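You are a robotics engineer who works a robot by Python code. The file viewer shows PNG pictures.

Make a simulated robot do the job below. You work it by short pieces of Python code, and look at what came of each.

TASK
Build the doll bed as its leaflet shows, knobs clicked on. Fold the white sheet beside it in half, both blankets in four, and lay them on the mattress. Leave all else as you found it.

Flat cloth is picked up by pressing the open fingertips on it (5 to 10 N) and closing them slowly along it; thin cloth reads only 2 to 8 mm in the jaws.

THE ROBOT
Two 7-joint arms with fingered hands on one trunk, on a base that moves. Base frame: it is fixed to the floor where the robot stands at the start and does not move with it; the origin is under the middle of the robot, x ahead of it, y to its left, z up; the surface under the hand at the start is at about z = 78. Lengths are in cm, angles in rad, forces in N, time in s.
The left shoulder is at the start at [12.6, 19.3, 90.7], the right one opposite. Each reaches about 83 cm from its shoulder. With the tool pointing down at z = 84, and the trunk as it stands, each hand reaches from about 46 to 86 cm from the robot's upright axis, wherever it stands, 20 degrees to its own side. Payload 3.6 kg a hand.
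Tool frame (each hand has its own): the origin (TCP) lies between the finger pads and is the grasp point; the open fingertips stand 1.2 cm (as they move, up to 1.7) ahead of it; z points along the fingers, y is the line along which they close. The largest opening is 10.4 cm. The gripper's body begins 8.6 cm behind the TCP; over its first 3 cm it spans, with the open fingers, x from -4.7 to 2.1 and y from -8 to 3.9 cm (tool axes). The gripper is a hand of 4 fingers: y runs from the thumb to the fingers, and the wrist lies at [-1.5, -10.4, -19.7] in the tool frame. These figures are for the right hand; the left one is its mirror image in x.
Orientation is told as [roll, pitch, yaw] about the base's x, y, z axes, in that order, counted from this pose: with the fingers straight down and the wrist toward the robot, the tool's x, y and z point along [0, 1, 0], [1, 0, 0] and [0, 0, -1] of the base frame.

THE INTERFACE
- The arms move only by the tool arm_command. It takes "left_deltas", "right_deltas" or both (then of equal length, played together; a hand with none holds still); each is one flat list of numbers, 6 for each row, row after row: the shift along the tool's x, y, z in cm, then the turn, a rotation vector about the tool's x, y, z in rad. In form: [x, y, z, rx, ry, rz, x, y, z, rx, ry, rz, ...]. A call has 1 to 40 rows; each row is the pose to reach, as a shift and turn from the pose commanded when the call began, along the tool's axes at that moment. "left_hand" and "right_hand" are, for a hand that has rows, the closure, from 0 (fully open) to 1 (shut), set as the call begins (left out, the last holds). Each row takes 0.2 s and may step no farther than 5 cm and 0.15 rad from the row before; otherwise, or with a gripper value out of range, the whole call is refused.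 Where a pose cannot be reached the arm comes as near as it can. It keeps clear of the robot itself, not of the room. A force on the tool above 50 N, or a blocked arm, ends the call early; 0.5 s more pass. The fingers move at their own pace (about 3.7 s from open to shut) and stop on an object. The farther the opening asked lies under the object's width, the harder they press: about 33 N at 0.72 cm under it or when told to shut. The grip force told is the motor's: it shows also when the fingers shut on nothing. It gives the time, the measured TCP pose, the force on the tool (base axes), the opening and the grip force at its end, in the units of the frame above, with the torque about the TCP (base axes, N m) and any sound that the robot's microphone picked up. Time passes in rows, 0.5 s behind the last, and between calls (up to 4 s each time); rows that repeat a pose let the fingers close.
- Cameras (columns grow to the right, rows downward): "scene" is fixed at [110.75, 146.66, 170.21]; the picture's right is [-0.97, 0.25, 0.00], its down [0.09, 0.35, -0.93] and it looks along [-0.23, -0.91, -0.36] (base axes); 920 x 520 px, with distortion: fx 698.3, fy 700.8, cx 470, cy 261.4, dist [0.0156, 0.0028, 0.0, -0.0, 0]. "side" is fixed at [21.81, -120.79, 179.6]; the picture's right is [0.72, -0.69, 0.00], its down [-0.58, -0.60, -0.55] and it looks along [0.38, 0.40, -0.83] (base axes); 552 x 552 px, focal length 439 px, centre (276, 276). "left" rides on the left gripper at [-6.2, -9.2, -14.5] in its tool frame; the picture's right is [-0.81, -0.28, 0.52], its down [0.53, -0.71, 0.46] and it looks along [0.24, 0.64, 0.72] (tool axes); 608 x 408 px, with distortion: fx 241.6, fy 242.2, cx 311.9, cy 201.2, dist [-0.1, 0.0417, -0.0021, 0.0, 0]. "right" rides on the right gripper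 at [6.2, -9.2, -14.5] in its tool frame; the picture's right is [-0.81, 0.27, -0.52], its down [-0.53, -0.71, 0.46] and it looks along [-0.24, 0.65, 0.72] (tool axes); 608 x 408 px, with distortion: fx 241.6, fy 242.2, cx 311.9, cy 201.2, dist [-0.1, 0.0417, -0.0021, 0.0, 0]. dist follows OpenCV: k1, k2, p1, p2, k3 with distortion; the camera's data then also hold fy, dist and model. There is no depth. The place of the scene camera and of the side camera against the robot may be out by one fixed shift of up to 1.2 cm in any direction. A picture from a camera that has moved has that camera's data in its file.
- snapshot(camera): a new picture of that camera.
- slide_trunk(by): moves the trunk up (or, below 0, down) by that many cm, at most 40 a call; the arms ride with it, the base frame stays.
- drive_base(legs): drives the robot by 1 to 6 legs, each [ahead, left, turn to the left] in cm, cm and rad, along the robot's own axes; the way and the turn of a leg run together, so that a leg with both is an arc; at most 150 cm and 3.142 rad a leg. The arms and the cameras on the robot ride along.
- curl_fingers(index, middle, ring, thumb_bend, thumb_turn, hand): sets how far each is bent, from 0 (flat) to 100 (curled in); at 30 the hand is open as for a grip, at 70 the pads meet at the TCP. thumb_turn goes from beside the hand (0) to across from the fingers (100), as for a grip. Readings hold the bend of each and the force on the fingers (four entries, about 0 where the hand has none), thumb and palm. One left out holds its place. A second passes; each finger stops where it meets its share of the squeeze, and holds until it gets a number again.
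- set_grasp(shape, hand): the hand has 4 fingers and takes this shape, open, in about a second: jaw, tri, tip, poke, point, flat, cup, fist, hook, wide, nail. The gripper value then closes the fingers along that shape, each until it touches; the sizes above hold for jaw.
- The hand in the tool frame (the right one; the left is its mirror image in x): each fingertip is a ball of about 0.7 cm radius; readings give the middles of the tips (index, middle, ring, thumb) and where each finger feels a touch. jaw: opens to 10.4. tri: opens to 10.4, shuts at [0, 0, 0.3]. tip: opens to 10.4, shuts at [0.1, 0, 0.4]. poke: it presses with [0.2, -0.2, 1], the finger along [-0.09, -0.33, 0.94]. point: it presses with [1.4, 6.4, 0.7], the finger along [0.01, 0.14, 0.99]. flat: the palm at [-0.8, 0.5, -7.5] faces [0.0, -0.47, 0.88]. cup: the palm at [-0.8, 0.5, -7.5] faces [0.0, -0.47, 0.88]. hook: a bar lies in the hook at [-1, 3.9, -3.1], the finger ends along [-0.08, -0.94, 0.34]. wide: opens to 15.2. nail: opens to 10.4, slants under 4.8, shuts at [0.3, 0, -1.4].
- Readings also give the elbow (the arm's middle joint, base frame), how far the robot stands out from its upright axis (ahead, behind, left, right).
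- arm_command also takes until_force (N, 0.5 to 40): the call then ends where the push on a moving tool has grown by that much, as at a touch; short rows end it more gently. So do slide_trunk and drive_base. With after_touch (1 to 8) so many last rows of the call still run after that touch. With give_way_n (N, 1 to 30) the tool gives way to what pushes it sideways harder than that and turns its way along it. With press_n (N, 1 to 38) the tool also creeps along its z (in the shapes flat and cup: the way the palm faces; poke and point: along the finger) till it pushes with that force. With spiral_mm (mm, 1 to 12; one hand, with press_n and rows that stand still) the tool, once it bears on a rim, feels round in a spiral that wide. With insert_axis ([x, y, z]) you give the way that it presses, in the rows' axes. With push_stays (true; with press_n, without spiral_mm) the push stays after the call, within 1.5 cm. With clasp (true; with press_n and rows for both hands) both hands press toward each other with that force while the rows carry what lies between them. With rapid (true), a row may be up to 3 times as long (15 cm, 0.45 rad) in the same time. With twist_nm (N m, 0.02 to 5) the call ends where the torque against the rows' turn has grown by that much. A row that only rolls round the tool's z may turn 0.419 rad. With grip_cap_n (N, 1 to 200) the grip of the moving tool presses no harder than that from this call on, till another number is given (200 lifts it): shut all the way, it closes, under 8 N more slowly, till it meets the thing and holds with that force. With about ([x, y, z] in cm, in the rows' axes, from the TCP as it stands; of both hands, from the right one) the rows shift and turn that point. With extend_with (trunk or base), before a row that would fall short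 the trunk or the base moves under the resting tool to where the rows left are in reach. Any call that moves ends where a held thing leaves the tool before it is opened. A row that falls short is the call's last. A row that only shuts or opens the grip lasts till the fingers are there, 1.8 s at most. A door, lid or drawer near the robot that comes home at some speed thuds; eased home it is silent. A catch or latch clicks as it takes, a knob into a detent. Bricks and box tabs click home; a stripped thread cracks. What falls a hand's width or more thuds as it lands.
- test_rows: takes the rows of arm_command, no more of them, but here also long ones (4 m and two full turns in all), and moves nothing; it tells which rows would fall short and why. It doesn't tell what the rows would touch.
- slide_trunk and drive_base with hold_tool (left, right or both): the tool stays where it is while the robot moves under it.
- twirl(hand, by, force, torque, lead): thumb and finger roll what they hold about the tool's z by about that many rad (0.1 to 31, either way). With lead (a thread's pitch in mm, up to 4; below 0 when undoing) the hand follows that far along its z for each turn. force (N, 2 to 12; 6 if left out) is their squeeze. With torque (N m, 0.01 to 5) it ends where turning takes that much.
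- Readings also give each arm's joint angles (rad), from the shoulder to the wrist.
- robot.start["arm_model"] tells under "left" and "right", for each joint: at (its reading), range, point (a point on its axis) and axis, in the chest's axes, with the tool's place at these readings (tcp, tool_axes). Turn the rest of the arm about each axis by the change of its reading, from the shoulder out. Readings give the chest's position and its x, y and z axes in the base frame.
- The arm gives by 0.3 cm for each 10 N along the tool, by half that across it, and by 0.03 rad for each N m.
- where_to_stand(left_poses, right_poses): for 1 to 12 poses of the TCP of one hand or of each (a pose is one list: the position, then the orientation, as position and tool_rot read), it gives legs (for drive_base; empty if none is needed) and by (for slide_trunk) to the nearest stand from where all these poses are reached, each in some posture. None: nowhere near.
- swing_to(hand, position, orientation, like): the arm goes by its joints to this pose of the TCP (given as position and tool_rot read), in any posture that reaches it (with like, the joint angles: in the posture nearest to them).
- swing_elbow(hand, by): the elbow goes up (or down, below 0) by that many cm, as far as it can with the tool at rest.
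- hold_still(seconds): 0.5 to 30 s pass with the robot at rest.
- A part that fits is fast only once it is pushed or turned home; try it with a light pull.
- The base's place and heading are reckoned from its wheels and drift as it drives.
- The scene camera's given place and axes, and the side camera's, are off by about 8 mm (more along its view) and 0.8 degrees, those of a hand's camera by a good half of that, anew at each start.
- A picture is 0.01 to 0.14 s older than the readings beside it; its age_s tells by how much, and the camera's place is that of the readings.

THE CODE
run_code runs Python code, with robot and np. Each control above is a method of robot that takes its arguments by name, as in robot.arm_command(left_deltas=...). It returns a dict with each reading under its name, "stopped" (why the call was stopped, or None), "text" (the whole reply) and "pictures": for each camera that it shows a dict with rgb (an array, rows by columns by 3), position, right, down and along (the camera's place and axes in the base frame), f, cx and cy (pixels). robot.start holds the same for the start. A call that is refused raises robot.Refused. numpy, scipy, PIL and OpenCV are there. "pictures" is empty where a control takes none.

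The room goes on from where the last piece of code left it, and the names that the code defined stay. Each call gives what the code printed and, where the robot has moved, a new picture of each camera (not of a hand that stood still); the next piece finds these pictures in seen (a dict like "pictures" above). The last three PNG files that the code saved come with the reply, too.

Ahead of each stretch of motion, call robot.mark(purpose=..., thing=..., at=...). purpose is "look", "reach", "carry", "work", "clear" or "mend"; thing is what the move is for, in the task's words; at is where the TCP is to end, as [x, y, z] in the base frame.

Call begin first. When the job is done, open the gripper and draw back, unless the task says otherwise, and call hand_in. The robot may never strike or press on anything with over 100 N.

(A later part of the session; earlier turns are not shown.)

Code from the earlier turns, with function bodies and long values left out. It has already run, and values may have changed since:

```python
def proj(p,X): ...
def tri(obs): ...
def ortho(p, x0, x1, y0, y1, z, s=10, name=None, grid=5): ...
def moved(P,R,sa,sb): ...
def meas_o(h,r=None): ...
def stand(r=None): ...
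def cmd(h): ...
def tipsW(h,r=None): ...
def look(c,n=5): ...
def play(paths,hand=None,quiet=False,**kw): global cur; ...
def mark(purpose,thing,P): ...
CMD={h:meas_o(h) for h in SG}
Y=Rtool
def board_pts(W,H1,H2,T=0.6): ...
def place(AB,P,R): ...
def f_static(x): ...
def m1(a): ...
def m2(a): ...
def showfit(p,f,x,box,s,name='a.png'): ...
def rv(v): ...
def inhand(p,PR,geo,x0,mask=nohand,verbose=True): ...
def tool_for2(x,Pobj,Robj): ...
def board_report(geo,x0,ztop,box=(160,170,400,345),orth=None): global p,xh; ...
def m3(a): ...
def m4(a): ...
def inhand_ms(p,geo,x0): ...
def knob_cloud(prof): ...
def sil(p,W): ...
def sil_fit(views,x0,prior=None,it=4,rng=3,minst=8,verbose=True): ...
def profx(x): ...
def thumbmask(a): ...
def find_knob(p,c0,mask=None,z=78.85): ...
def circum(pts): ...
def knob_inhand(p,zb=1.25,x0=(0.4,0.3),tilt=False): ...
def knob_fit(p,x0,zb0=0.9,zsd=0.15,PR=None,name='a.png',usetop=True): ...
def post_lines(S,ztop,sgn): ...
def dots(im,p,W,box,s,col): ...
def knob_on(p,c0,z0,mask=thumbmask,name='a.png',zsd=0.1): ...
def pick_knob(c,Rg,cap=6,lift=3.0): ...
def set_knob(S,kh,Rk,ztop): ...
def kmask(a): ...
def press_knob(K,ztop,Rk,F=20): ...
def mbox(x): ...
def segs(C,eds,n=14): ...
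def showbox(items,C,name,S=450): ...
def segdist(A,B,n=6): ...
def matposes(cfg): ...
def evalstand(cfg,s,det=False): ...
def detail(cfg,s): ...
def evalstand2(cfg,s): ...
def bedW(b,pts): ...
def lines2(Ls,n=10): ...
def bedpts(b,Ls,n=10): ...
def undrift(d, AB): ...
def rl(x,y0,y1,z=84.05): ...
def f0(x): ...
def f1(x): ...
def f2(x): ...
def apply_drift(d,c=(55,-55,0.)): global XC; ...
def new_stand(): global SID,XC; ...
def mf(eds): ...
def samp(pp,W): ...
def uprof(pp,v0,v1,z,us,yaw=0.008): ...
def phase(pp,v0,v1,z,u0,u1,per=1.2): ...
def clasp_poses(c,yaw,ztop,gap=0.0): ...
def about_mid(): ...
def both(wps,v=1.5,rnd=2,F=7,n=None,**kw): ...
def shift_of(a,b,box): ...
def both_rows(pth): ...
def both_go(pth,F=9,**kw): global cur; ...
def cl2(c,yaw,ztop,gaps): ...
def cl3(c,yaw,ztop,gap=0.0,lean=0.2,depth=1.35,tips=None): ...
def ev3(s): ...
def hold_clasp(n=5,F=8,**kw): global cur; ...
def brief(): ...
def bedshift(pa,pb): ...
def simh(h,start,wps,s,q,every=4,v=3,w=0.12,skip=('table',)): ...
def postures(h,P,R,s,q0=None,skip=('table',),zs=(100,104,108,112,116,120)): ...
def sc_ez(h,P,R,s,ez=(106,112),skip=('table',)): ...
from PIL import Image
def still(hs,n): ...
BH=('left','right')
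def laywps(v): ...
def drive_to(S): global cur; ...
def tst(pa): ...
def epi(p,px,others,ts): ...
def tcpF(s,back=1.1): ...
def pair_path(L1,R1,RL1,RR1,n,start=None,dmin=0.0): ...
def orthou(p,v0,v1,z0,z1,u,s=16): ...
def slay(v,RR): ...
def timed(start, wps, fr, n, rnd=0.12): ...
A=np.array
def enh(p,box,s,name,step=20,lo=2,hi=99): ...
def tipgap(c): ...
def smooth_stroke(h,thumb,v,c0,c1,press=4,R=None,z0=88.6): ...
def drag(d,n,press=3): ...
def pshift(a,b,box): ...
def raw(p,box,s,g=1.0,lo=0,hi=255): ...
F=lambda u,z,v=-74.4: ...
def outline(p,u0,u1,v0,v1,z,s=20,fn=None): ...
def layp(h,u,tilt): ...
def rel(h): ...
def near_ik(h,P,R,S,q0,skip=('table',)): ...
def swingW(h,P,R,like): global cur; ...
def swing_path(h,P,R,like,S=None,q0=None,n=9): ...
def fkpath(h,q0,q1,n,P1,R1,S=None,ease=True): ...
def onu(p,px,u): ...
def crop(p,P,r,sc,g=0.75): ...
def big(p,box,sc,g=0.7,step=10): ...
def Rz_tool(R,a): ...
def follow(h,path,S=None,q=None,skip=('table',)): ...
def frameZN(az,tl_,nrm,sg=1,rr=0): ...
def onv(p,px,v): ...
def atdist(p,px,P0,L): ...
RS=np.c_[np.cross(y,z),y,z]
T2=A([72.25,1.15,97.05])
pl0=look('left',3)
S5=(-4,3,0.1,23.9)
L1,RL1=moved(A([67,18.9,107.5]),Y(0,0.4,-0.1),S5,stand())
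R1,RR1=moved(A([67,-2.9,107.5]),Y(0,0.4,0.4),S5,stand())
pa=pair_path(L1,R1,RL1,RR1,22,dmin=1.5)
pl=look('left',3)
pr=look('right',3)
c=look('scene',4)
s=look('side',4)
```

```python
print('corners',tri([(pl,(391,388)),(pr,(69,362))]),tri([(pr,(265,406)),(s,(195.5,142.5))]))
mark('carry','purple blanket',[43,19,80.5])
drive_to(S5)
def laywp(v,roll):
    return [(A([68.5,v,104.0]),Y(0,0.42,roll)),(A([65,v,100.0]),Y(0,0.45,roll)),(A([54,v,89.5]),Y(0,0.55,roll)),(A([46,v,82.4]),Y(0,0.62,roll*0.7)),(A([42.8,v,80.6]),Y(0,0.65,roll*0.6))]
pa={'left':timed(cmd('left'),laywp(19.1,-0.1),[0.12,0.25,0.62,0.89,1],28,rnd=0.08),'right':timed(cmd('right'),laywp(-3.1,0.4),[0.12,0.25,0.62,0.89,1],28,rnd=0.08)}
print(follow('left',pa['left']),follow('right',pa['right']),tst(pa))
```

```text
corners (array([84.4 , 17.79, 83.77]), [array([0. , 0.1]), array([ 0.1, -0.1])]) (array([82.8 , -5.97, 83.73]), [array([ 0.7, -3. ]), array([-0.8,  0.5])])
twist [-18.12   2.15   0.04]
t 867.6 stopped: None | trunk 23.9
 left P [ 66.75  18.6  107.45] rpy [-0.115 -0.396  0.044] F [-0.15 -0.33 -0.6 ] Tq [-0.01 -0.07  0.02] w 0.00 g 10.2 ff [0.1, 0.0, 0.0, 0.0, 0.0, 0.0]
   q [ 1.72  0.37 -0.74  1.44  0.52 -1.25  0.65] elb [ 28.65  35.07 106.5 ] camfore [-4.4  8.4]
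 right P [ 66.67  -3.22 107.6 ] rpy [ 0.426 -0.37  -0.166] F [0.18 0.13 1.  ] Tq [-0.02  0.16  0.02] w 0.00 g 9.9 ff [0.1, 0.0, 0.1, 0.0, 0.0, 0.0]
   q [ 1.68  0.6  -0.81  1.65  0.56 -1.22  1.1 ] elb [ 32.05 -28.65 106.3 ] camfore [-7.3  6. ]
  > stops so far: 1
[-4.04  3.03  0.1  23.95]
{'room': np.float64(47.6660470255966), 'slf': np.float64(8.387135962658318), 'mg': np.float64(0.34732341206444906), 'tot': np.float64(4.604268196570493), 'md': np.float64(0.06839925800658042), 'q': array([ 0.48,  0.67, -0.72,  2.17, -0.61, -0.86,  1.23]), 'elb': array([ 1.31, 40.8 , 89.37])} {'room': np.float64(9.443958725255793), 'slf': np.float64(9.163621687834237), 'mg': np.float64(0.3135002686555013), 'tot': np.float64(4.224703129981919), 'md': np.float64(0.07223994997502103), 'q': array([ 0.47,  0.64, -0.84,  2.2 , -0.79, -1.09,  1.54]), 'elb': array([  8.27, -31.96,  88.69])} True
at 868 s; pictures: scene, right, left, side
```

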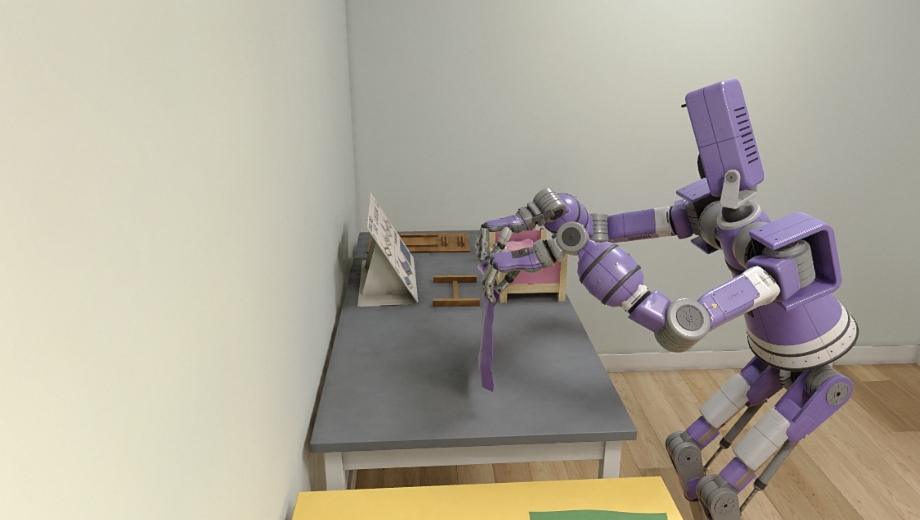

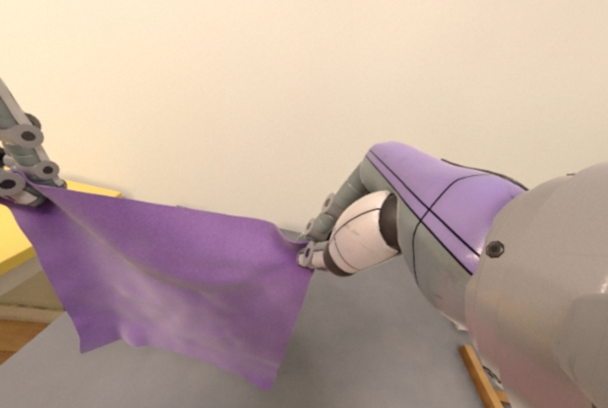

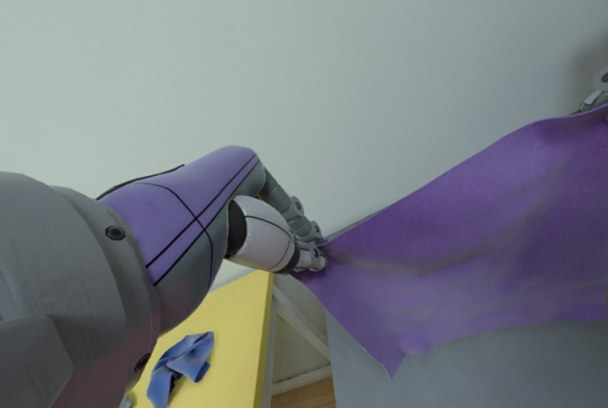

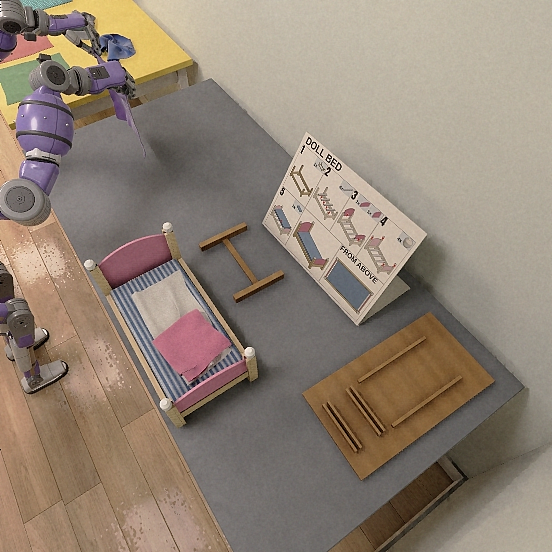

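```python
def laywp(v,roll):
    return [(A([71,v,104.2]),Y(0,0.42,roll)),(A([68.5,v,100.3]),Y(0,0.45,roll)),(A([56,v,89.5]),Y(0,0.55,roll)),(A([46.5,v,82.4]),Y(0,0.62,roll*0.7)),(A([42.8,v,80.6]),Y(0,0.65,roll*0.6))]
fr=[0.2,0.32,0.64,0.88,1]
pa={'left':timed(cmd('left'),laywp(19.1,-0.1),fr,32,rnd=0.08),'right':timed(cmd('right'),laywp(-3.1,0.4),fr,32,rnd=0.08)}
if tst(pa): play(pa)
look('scene',1)
pl=look('left',3); pr=look('right',3); c=look('scene',4); s=look('side',4)
a=ortho(c,34,74,-12,28,78.1,s=14); b=ortho(s,34,74,-12,28,78.1,s=14)
Image.fromarray(np.hstack([a,b])).save('a.png')
```

```text
t 878.6 stopped: None | trunk 24.0
 left P [42.85 19.16 80.53] rpy [-0.077 -0.649  0.044] F [ 0.24 -0.77 -0.3 ] Tq [0.   0.   0.03] w 0.00 g 9.8 ff [0.1, 0.1, 0.1, 0.0, 0.0, 0.0]
   q [ 0.53  0.69 -0.74  2.17 -0.62 -0.86  1.26] elb [ 1.65 41.28 89.7 ] camfore [-8.4  4.4]
 right P [42.85 -3.05 80.58] rpy [ 0.299 -0.63  -0.181] F [0.39 0.68 1.5 ] Tq [-0.    0.24  0.02] w 0.00 g 10.1 ff [0.0, 0.0, 0.0, 0.1, 0.1, 0.0]
   q [ 0.66  0.72 -1.02  2.2  -0.78 -1.21  1.66] elb [ 11.98 -33.54  90.4 ] camfore [-9.2  2.3]
  > left joints allow a turn about the tool's z of: [1.745, -1.92]
  > right joints allow a turn about the tool's z of: [2.094, -2.094]
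  > stops so far: 1
at 879 s; pictures: scene, right, left, side, a.png
```

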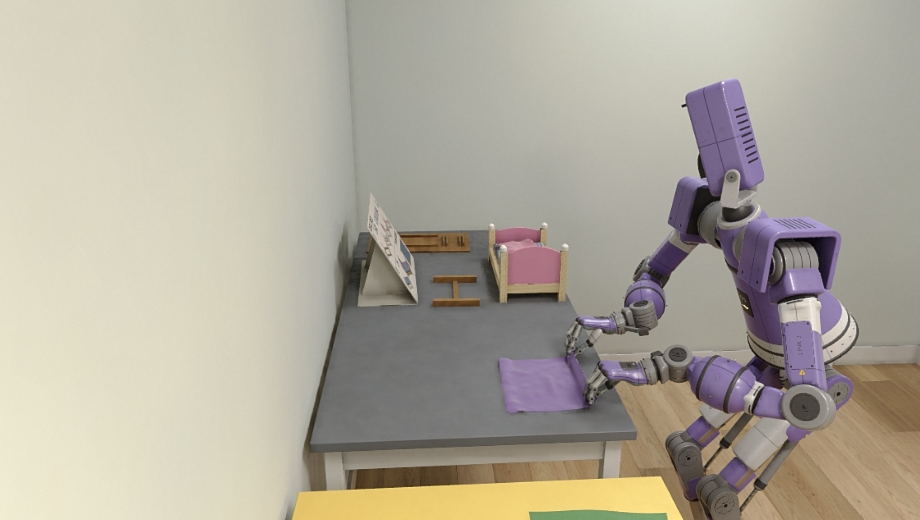

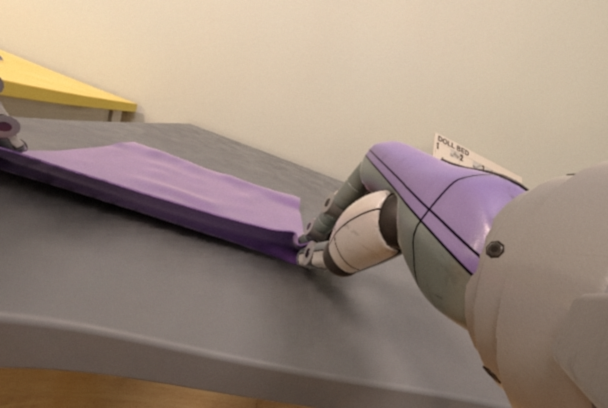

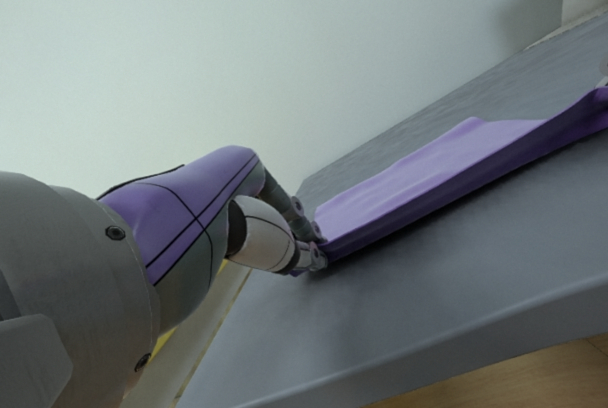

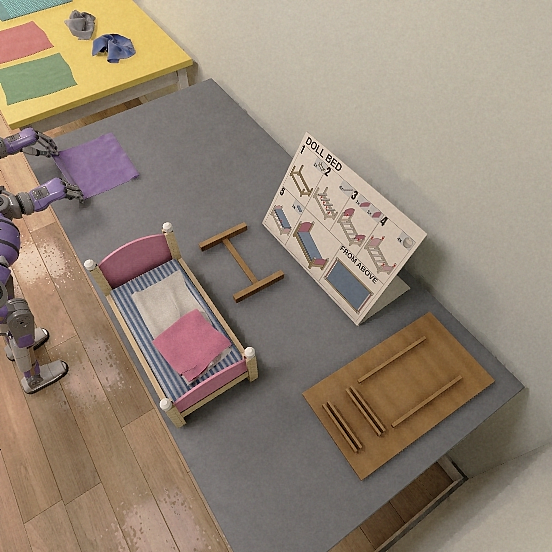

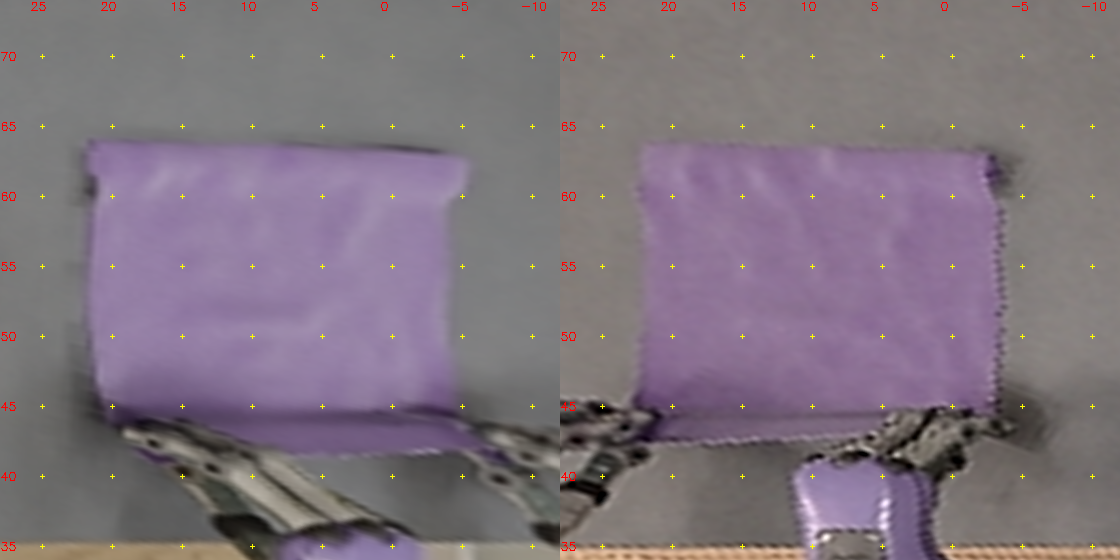

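```python
c=look('scene',10); s=look('side',10); pl=look('left',6); pr=look('right',6)
Image.fromarray(np.hstack([big(c,(490,350,550,420),10),big(s,(95,122,155,192),10)])).save('a.png')
Image.fromarray(np.hstack([big(pl,(430,100,530,160),7),big(pr,(250,175,330,235),7)])).save('b.png')
```

```text
at 879 s; pictures: a.png, b.png
```

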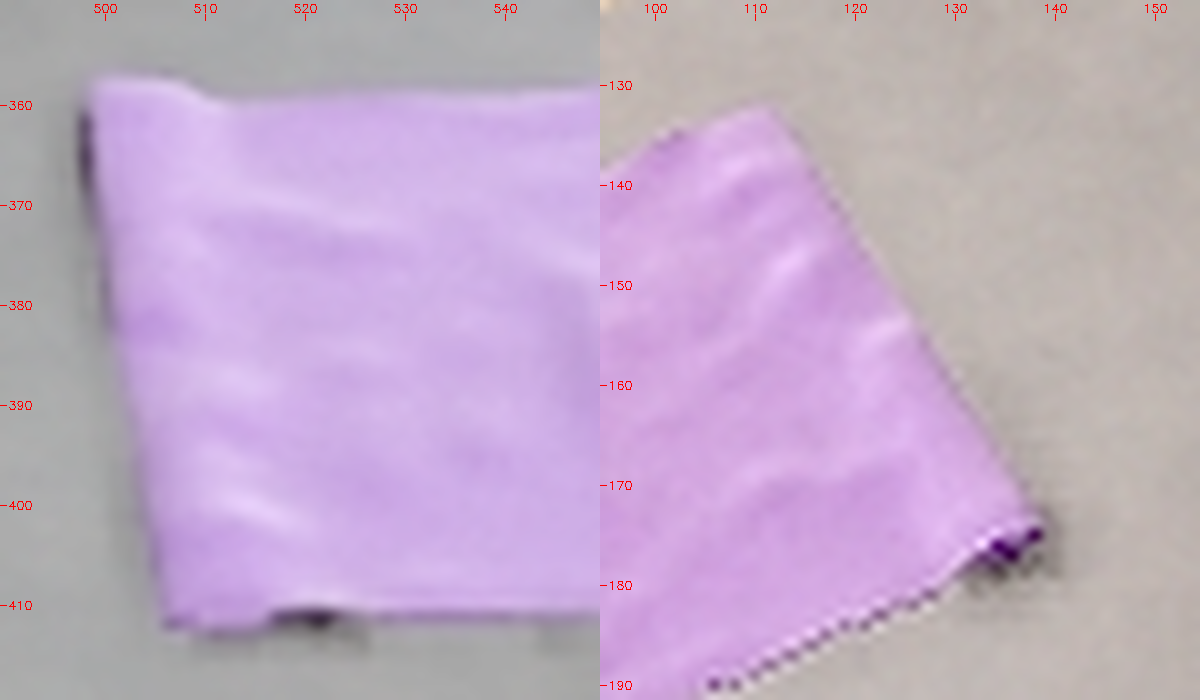

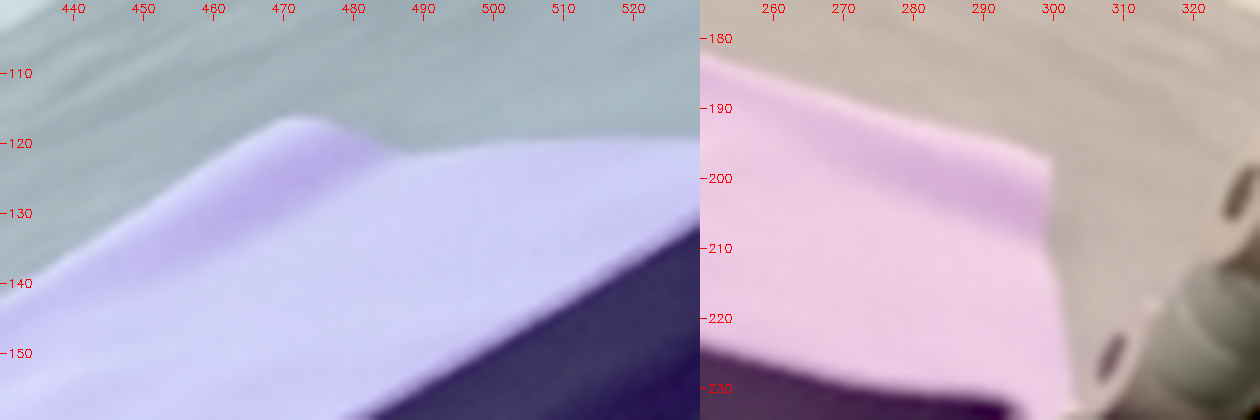

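```python
mark('mend','purple blanket',[73,19.1,104.5])
def upwp(v,roll):
    return [(A([50,v,89.]),Y(0,0.6,roll*0.8)),(A([62,v,101.5]),Y(0,0.6,roll)),(A([68,v,104.3]),Y(0,0.62,roll)),(A([73.5,v,104.3]),Y(0,0.68,roll))]
fr=[0.28,0.62,0.8,1]
pa={'left':timed(cmd('left'),upwp(19.15,-0.1),fr,22,rnd=0.12),'right':timed(cmd('right'),upwp(-3.15,0.4),fr,22,rnd=0.12)}
print(follow('left',pa['left']),follow('right',pa['right']))
if tst(pa): play(pa)
look('scene',2)
pl=look('left',3); pr=look('right',3); c=look('scene',3); s=look('side',3)
Image.fromarray(np.hstack([crop(c,[73,8,92],85,4),crop(s,[73,8,92],68,5)])).save('a.png')
```

```text
{'room': np.float64(44.45721129041945), 'slf': np.float64(8.035640187150308), 'mg': np.float64(0.33045107069761714), 'tot': np.float64(4.536188394152794), 'md': np.float64(0.08643513437441586), 'q': array([ 1.62,  0.33, -0.85,  1.23,  0.22, -0.79,  0.82]), 'elb': array([ 28.14,  33.71, 104.42])} {'room': np.float64(8.611241379019216), 'slf': np.float64(10.298330881593868), 'mg': np.float64(0.269001945745202), 'tot': np.float64(4.1102146605857905), 'md': np.float64(0.08523360865869778), 'q': array([ 1.64,  0.56, -1.02,  1.44,  0.15, -0.88,  1.42]), 'elb': array([ 32.13, -27.05, 105.56])}
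t 883.5 stopped: None | trunk 23.9
 left P [ 73.52  19.18 104.24] rpy [-0.131 -0.677  0.075] F [-0.11 -0.53 -0.3 ] Tq [-0.01 -0.01  0.01] w 0.00 g 10.2 ff [0.1, 0.0, 0.0, 0.0, 0.0, 0.0]
   q [ 1.61  0.29 -0.74  1.25  0.2  -0.8   0.72] elb [ 28.21  32.86 102.9 ] camfore [-6.   7.3]
 right P [ 73.53  -3.13 104.27] rpy [ 0.497 -0.618 -0.307] F [-0.33  0.75  0.8 ] Tq [-0.01  0.12 -0.05] w 0.00 g 10.0 ff [0.0, 0.0, 0.0, 0.1, 0.0, 0.0]
   q [ 1.54  0.46 -0.77  1.45  0.1  -0.91  1.21] elb [ 31.81 -24.84 101.8 ] camfore [-8.2  4.7]
  > left joints allow a turn about the tool's z of: [0.524, -1.396]
  > right joints allow a turn about the tool's z of: [1.745, -0.698]
  > stops so far: 1
at 885 s; pictures: scene, right, left, side, a.png
```

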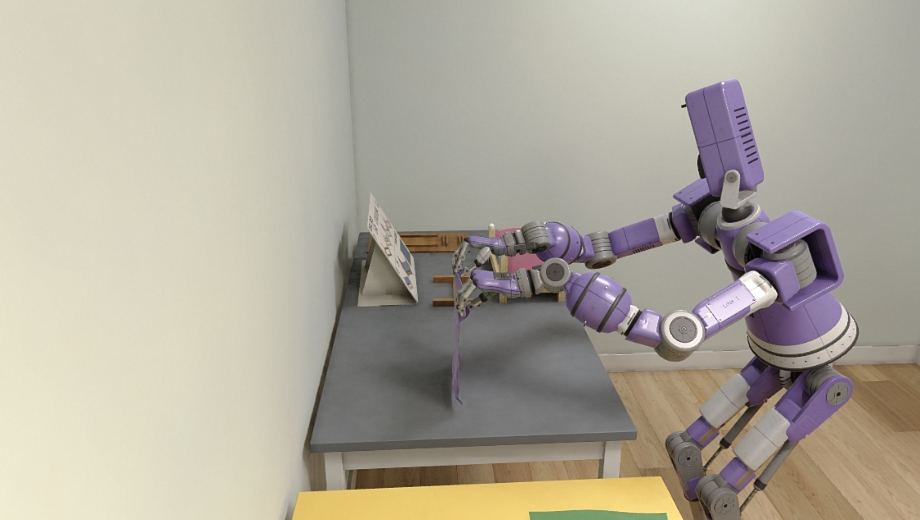

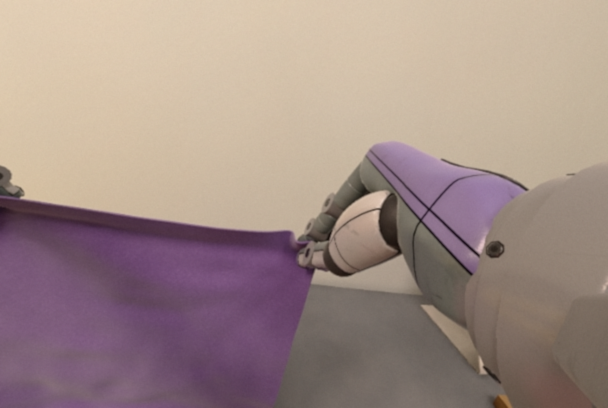

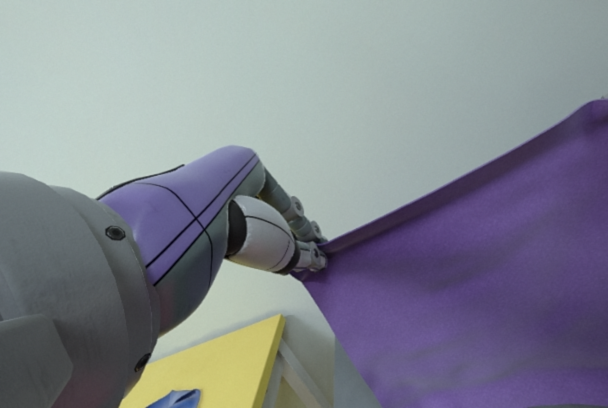

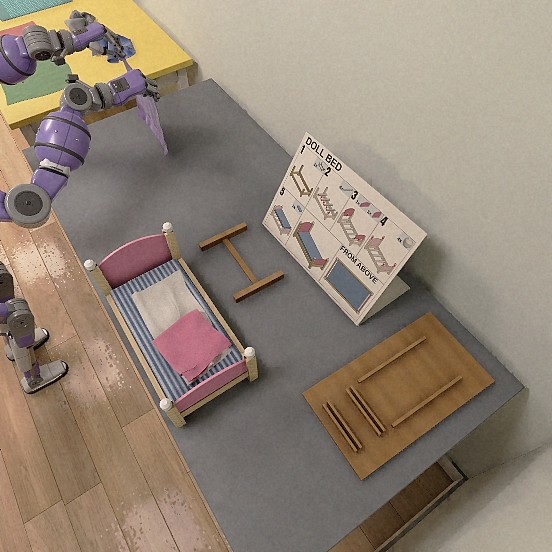

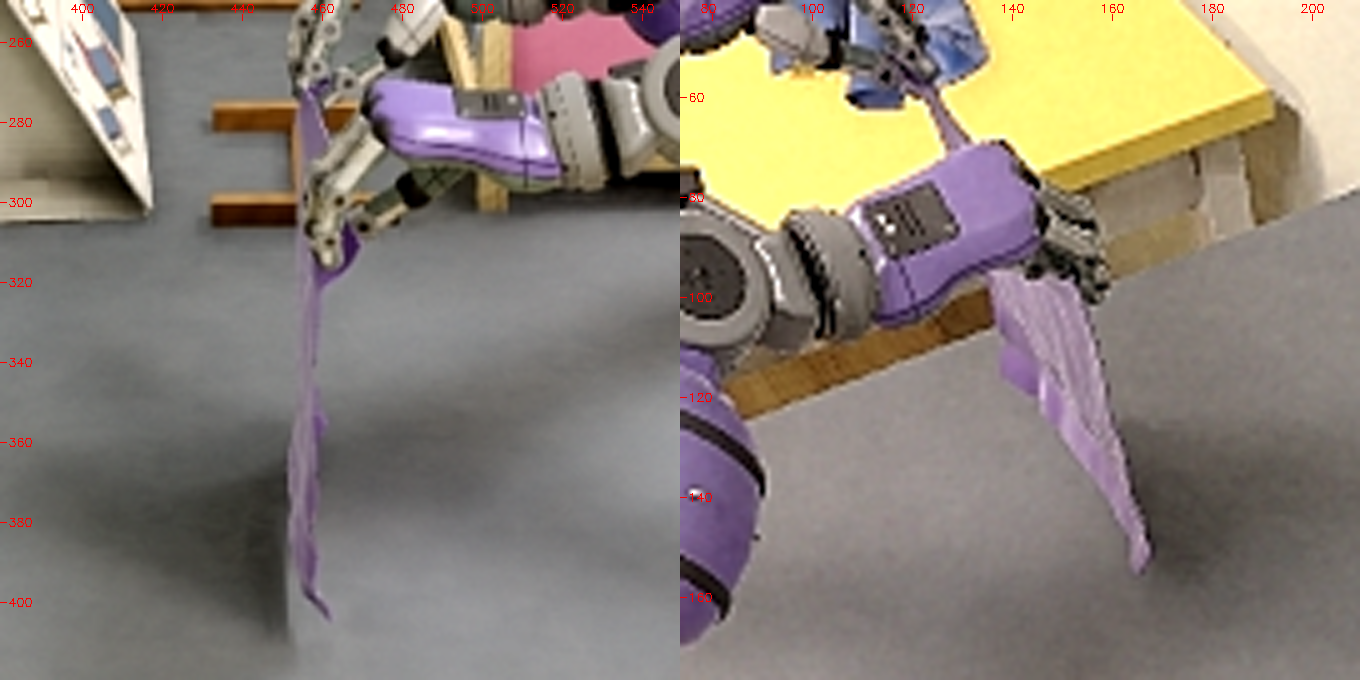

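```python
c=look('scene',8); s=look('side',8)
Image.fromarray(np.hstack([big(c,(435,340,485,415),11),big(s,(125,95,180,170),11)])).save('a.png')
```

```text
at 885 s; pictures: a.png
```

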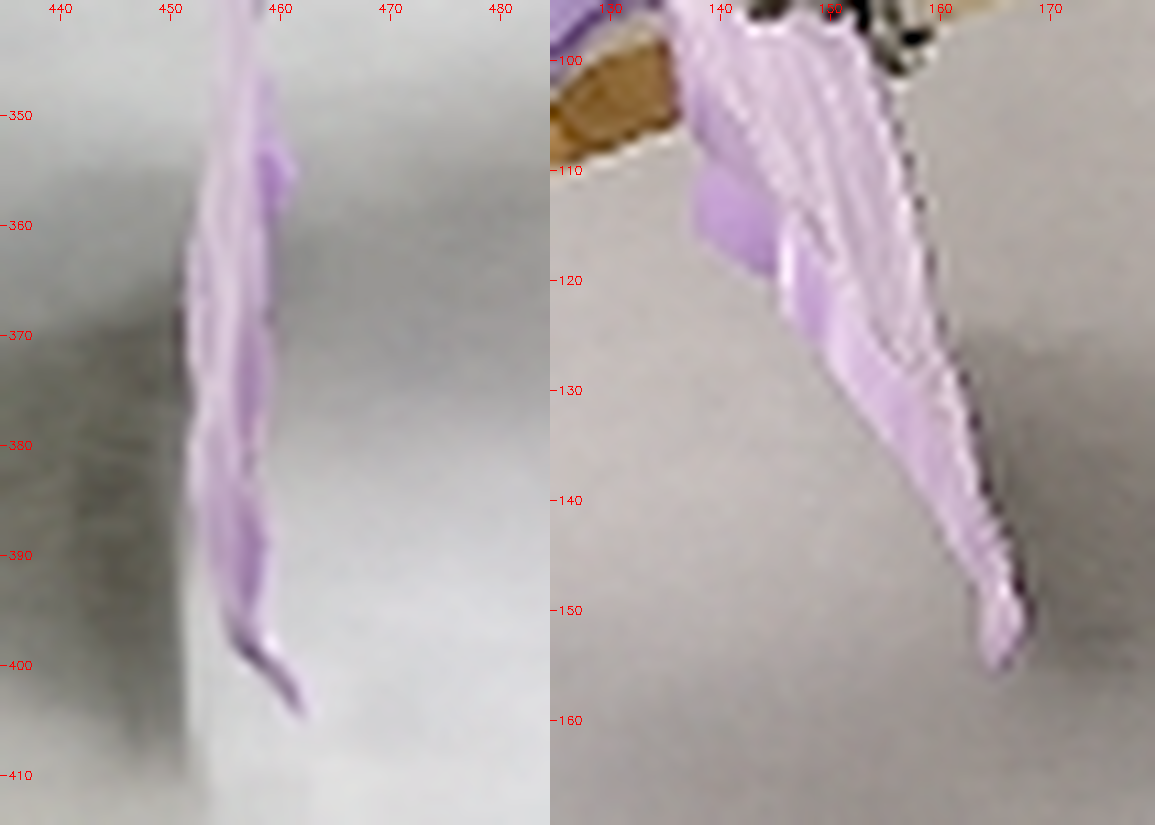

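```python
for h in BH: CMD[h]=meas_o(h)
def back(v,roll,u0,l0): return [(A([u0,v,104.6]),Y(0,l0,roll))]
def fwd(v,roll,u0,l0): return [(A([u0+3,v,101.3]),Y(0,l0,roll)),(A([u0+14,v,91.5]),Y(0,-0.05,roll)),(A([u0+23,v,83]),Y(0,-0.15,roll*0.7)),(A([u0+26.3,v,80.6]),Y(0,-0.2,roll*0.6))]
for u0,l0 in ((39,-0.15),(39,0.0),(39.5,-0.08)):
    o={}
    for h,v_,ro in (('left',19.15,-0.1),('right',-3.15,0.3)):
        p1=timed(cmd(h),back(v_,ro,u0,l0),[1],18); p2=timed(p1[-1],fwd(v_,ro,u0,l0),[0.15,0.55,0.88,1],22,rnd=0.08); o[h]=p1+p2
        f=follow(h,p1); print(u0,l0,h,f and (f['q'],round(f['room'],1),round(f['slf'],1))); f=follow(h,p1+p2); print('    ',f and (f['q'],round(f['room'],1),round(f['mg'],2)))
    print(tst(o))
```

```text
39 -0.15 left (array([ 1.64,  0.68, -0.68,  2.2 ,  1.17, -1.97,  1.07]), np.float64(44.8), np.float64(7.9))
     (array([ 1.68,  0.06, -0.88,  0.47,  0.79, -1.07,  0.22]), np.float64(43.3), np.float64(0.03))
39 -0.15 right (array([ 1.54,  0.72, -0.59,  2.34,  1.19, -1.93,  1.38]), np.float64(8.9), np.float64(9.7))
     (array([ 1.53,  0.32, -0.88,  0.91,  0.81, -1.15,  0.55]), np.float64(8.5), np.float64(0.08))
True
39 0.0 left (array([ 1.54,  0.67, -0.6 ,  2.32,  1.02, -1.98,  1.06]), np.float64(44.9), np.float64(7.9))
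     (array([ 1.67,  0.05, -0.83,  0.47,  0.74, -1.07,  0.21]), np.float64(43.3), np.float64(0.0))
39 0.0 right (array([ 1.49,  0.71, -0.57,  2.46,  1.03, -1.96,  1.4 ]), np.float64(8.7), np.float64(7.7))
     (array([ 1.53,  0.32, -0.88,  0.91,  0.81, -1.15,  0.55]), np.float64(8.5), np.float64(0.05))
True
39.5 -0.08 left (array([ 1.58,  0.65, -0.62,  2.24,  1.08, -1.99,  1.04]), np.float64(44.8), np.float64(7.9))
     (array([ 1.73, -0.01, -0.82,  0.3 ,  0.77, -1.01,  0.14]), np.float64(42.8), np.float64(0.02))
39.5 -0.08 right (array([ 1.52,  0.72, -0.58,  2.38,  1.11, -1.93,  1.38]), np.float64(8.8), np.float64(9.1))
     (array([ 1.55,  0.3 , -0.89,  0.87,  0.82, -1.14,  0.53]), np.float64(8.5), np.float64(0.07))
True
at 885 s; pictures: scene, side
```

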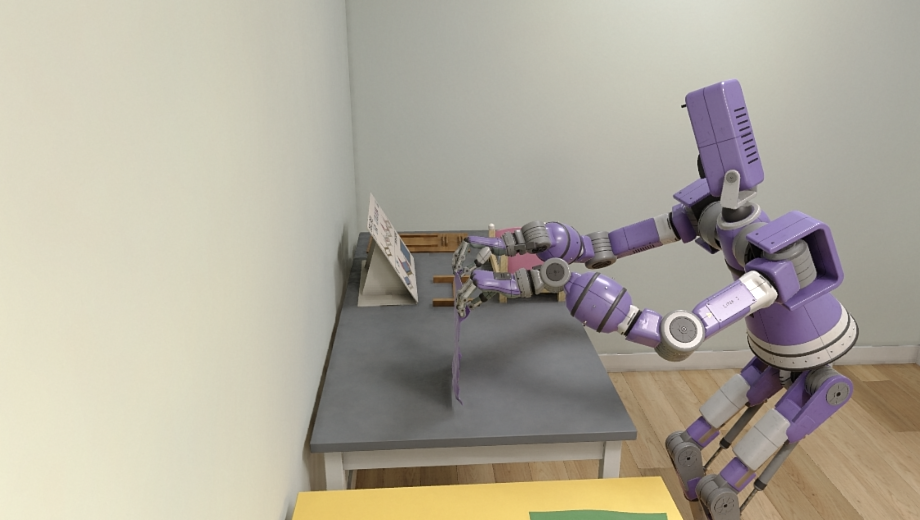

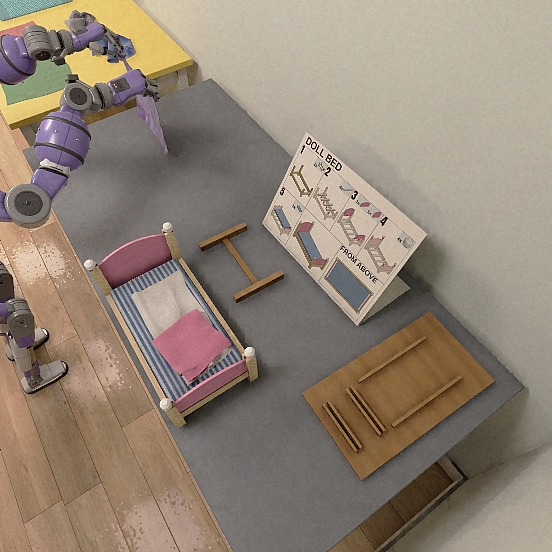

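```python
def fwd(v,roll): return [(A([41.2,v,101.4]),Y(0,-0.12,roll)),(A([52,v,91.5]),Y(0,-0.05,roll)),(A([61,v,83]),Y(0,-0.1,roll*0.7)),(A([64.2,v,80.5]),Y(0,-0.12,roll*0.6))]
o1={};o2={}
for h,v_,ro in (('left',19.1,-0.1),('right',-3.1,0.3)):
    o1[h]=timed(cmd(h),back(v_,ro,38.3,-0.15),[1],20); o2[h]=timed(o1[h][-1],fwd(v_,ro),[0.17,0.56,0.88,1],20,rnd=0.08)
mark('mend','purple blanket',[64.2,19.1,80.5])
if tst({h:o1[h]+o2[h] for h in BH}):
    play(o1)
    c=look('scene',3); s=look('side',3)
    Image.fromarray(crop(c,[39,8,90],70,5)).save('b.png')
    play(o2)
look('scene',1)
pl=look('left',3); pr=look('right',3); c=look('scene',4); s=look('side',4)
a=ortho(c,34,74,-12,28,78.1,s=14); b=ortho(s,34,74,-12,28,78.1,s=14)
Image.fromarray(np.hstack([a,b])).save('a.png')
```

```text
t 889.6 stopped: None | trunk 24.0
 left P [ 38.32  18.82 104.62] rpy [-0.1    0.15  -0.005] F [-0.44 -0.38 -0.4 ] Tq [ 0.01 -0.08  0.02] w 0.00 g 9.8 ff [0.0, 0.1, 0.0, 0.1, 0.1, 0.0]
   q [ 1.81  0.78 -0.85  2.23  1.27 -1.85  1.17] elb [ 22.13  45.53 110.5 ] camfore [-4.7  8.2]
 right P [ 38.27  -3.16 104.62] rpy [0.305 0.145 0.047] F [0.16 0.23 1.3 ] Tq [-0.06  0.11 -0.02] w 0.00 g 10.1 ff [0.0, 0.0, 0.0, 0.1, 0.0, 0.1]
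   q [ 1.76  0.88 -0.81  2.37  1.29 -1.74  1.48] elb [ 28.19 -35.89 110.1 ] camfore [-6.6  6.8]
  > left joints allow a turn about the tool's z of: [3.665, -2.443]
  > right joints allow a turn about the tool's z of: [2.443, -4.189]
  > stops so far: 1
t 896.1 stopped: None | trunk 23.9
 left P [64.19 19.04 80.49] rpy [-0.058  0.12  -0.002] F [-0.35 -0.87 -0.1 ] Tq [ 0.04 -0.03  0.02] w 0.00 g 10.4 ff [0.1, 0.1, 0.1, 0.1, 0.0, 0.1]
   q [ 1.67  0.26 -1.13  0.87  0.86 -1.05  0.5 ] elb [ 28.99  31.27 103.4 ] camfore [-4.1  8.5]
 right P [64.19 -3.07 80.51] rpy [0.181 0.119 0.021] F [-0.02  0.71  1.5 ] Tq [-0.05  0.08 -0.04] w 0.00 g 10.5 ff [0.0, 0.1, 0.0, 0.1, 0.0, 0.1]
   q [ 1.57  0.45 -1.09  1.14  0.84 -1.07  0.77] elb [ 32.01 -24.2  101.8 ] camfore [-5.8  7.5]
  > left joints allow a turn about the tool's z of: [0.524, -0.873]
  > right joints allow a turn about the tool's z of: [1.047, -1.047]
  > stops so far: 1
at 896 s; pictures: scene, right, left, side, b.png, a.png
```

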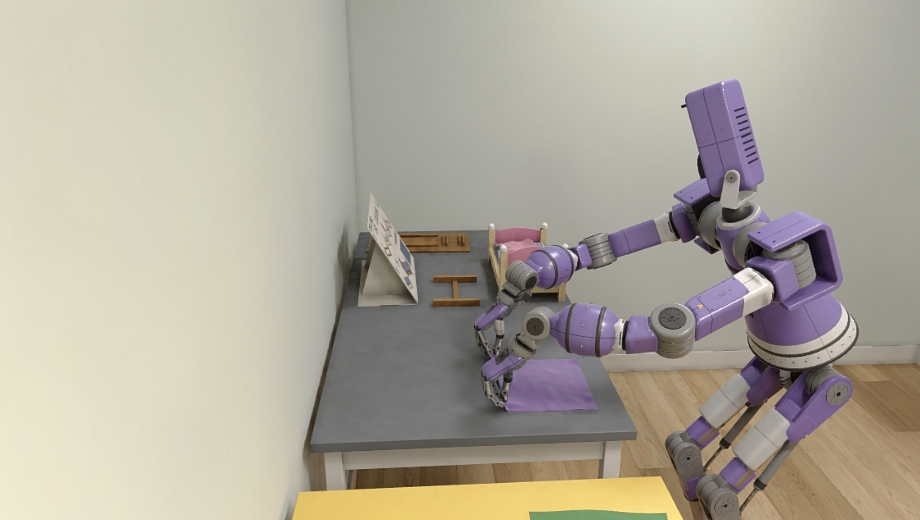

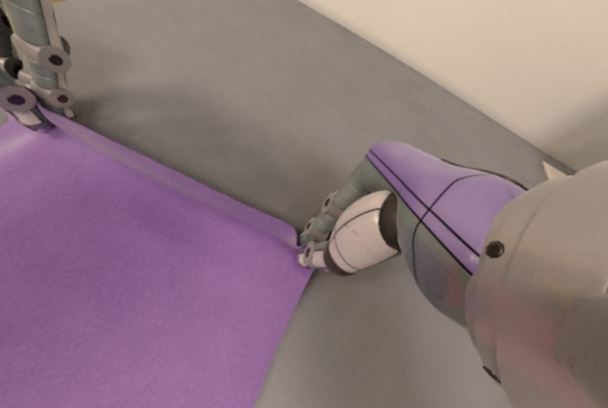

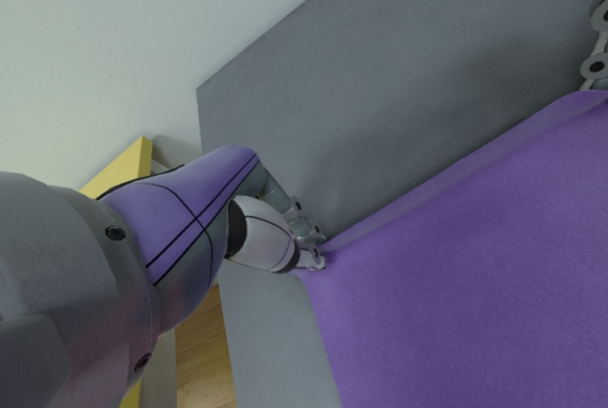

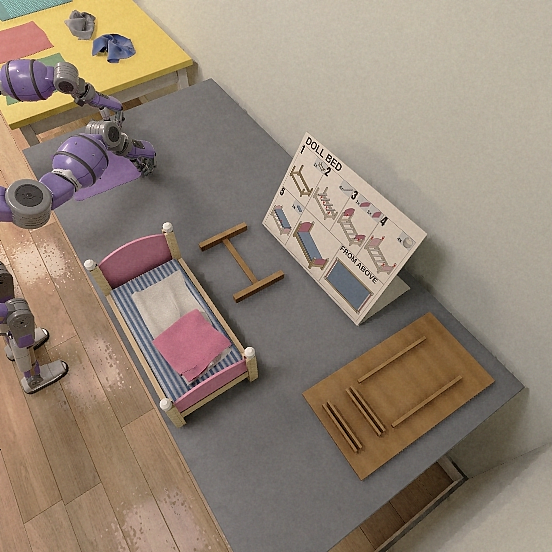

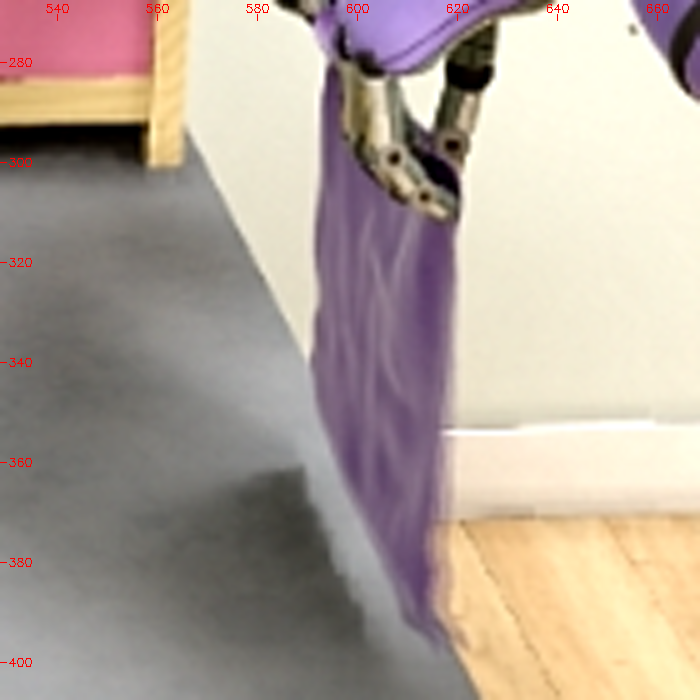

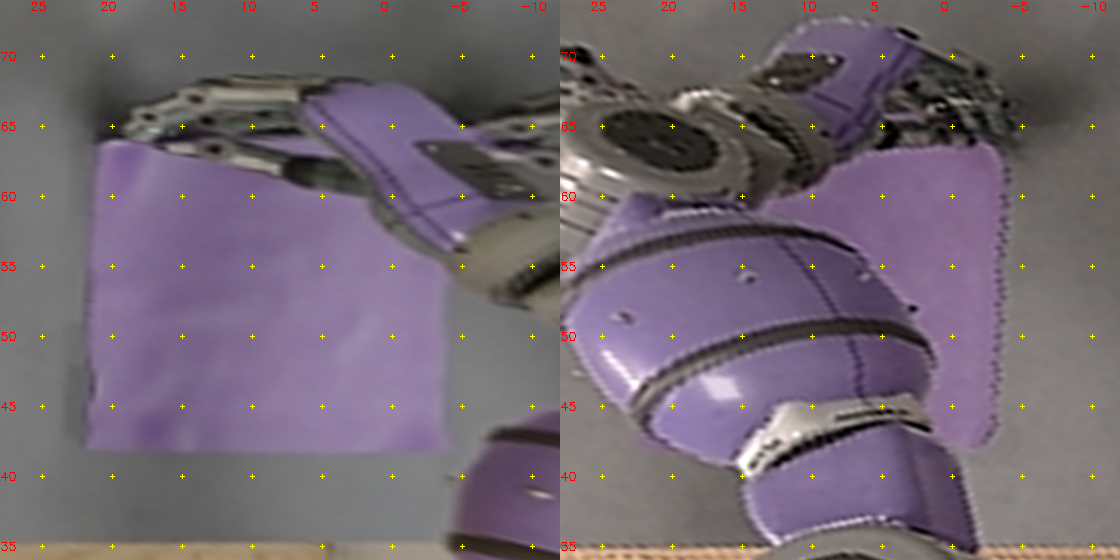

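```python
for h in BH: CMD[h]=meas_o(h)
mark('clear','purple blanket',[66,19,88])
seq=[(0.05,0,-0.12),(0.3,0.0,-0.1),(0.9,0.0,-0.06),(1.6,0.05,-0.02),(2.4,0.1,0.03),(3.2,0.15,0.08),(4.0,0.3,0.12),(4.6,0.8,0.15),(4.9,2.0,0.16),(4.6,3.8,0.16),(3.6,5.8,0.14),(2.4,7.4,0.12),(1.8,8,0.1)]
pa={}
for h,ro in (('left',-0.06),('right',0.18)):
    P,R=cmd(h); pa[h]=[(P+A([du,0,dz]),Y(0,ln,ro)) for du,dz,ln in seq]
if tst(pa): play(pa,{'left':0.6,'right':0.6})
look('scene',1)
pl=look('left',4); pr=look('right',4); c=look('scene',4)
a=ortho(pl,34,74,-12,28,78.1,s=14); b=ortho(pr,34,74,-12,28,78.1,s=14); d=ortho(c,34,74,-12,28,78.1,s=14)
Image.fromarray(np.hstack([a,b,d])).save('a.png')
```

```text
t 900.0 stopped: None | trunk 24.0
 left P [65.97 19.09 88.51] rpy [-0.059 -0.103  0.009] F [-0.1  -0.02 -0.3 ] Tq [-0.01 -0.01  0.  ] w 3.99 g 0.0 ff [0.1, 0.0, 0.1, 0.0, 0.0, 0.1]
   q [ 1.7   0.39 -1.12  1.18  0.72 -1.04  0.69] elb [ 27.95  35.05 104.9 ] camfore [-5.3  7.8]
 right P [66.06 -3.1  88.51] rpy [ 0.187 -0.099 -0.021] F [0.36 0.27 1.1 ] Tq [-0.04  0.15 -0.02] w 4.11 g 0.1 ff [0.0, 0.1, 0.1, 0.0, 0.0, 0.0]
   q [ 1.62  0.55 -1.08  1.38  0.67 -1.09  0.96] elb [ 31.85 -26.86 103.8 ] camfore [-6.9  6.5]
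  > left joints allow a turn about the tool's z of: [1.047, -1.222]
  > right joints allow a turn about the tool's z of: [1.396, -1.396]
  > stops so far: 1
at 900 s; pictures: scene, right, left, side, a.png
```

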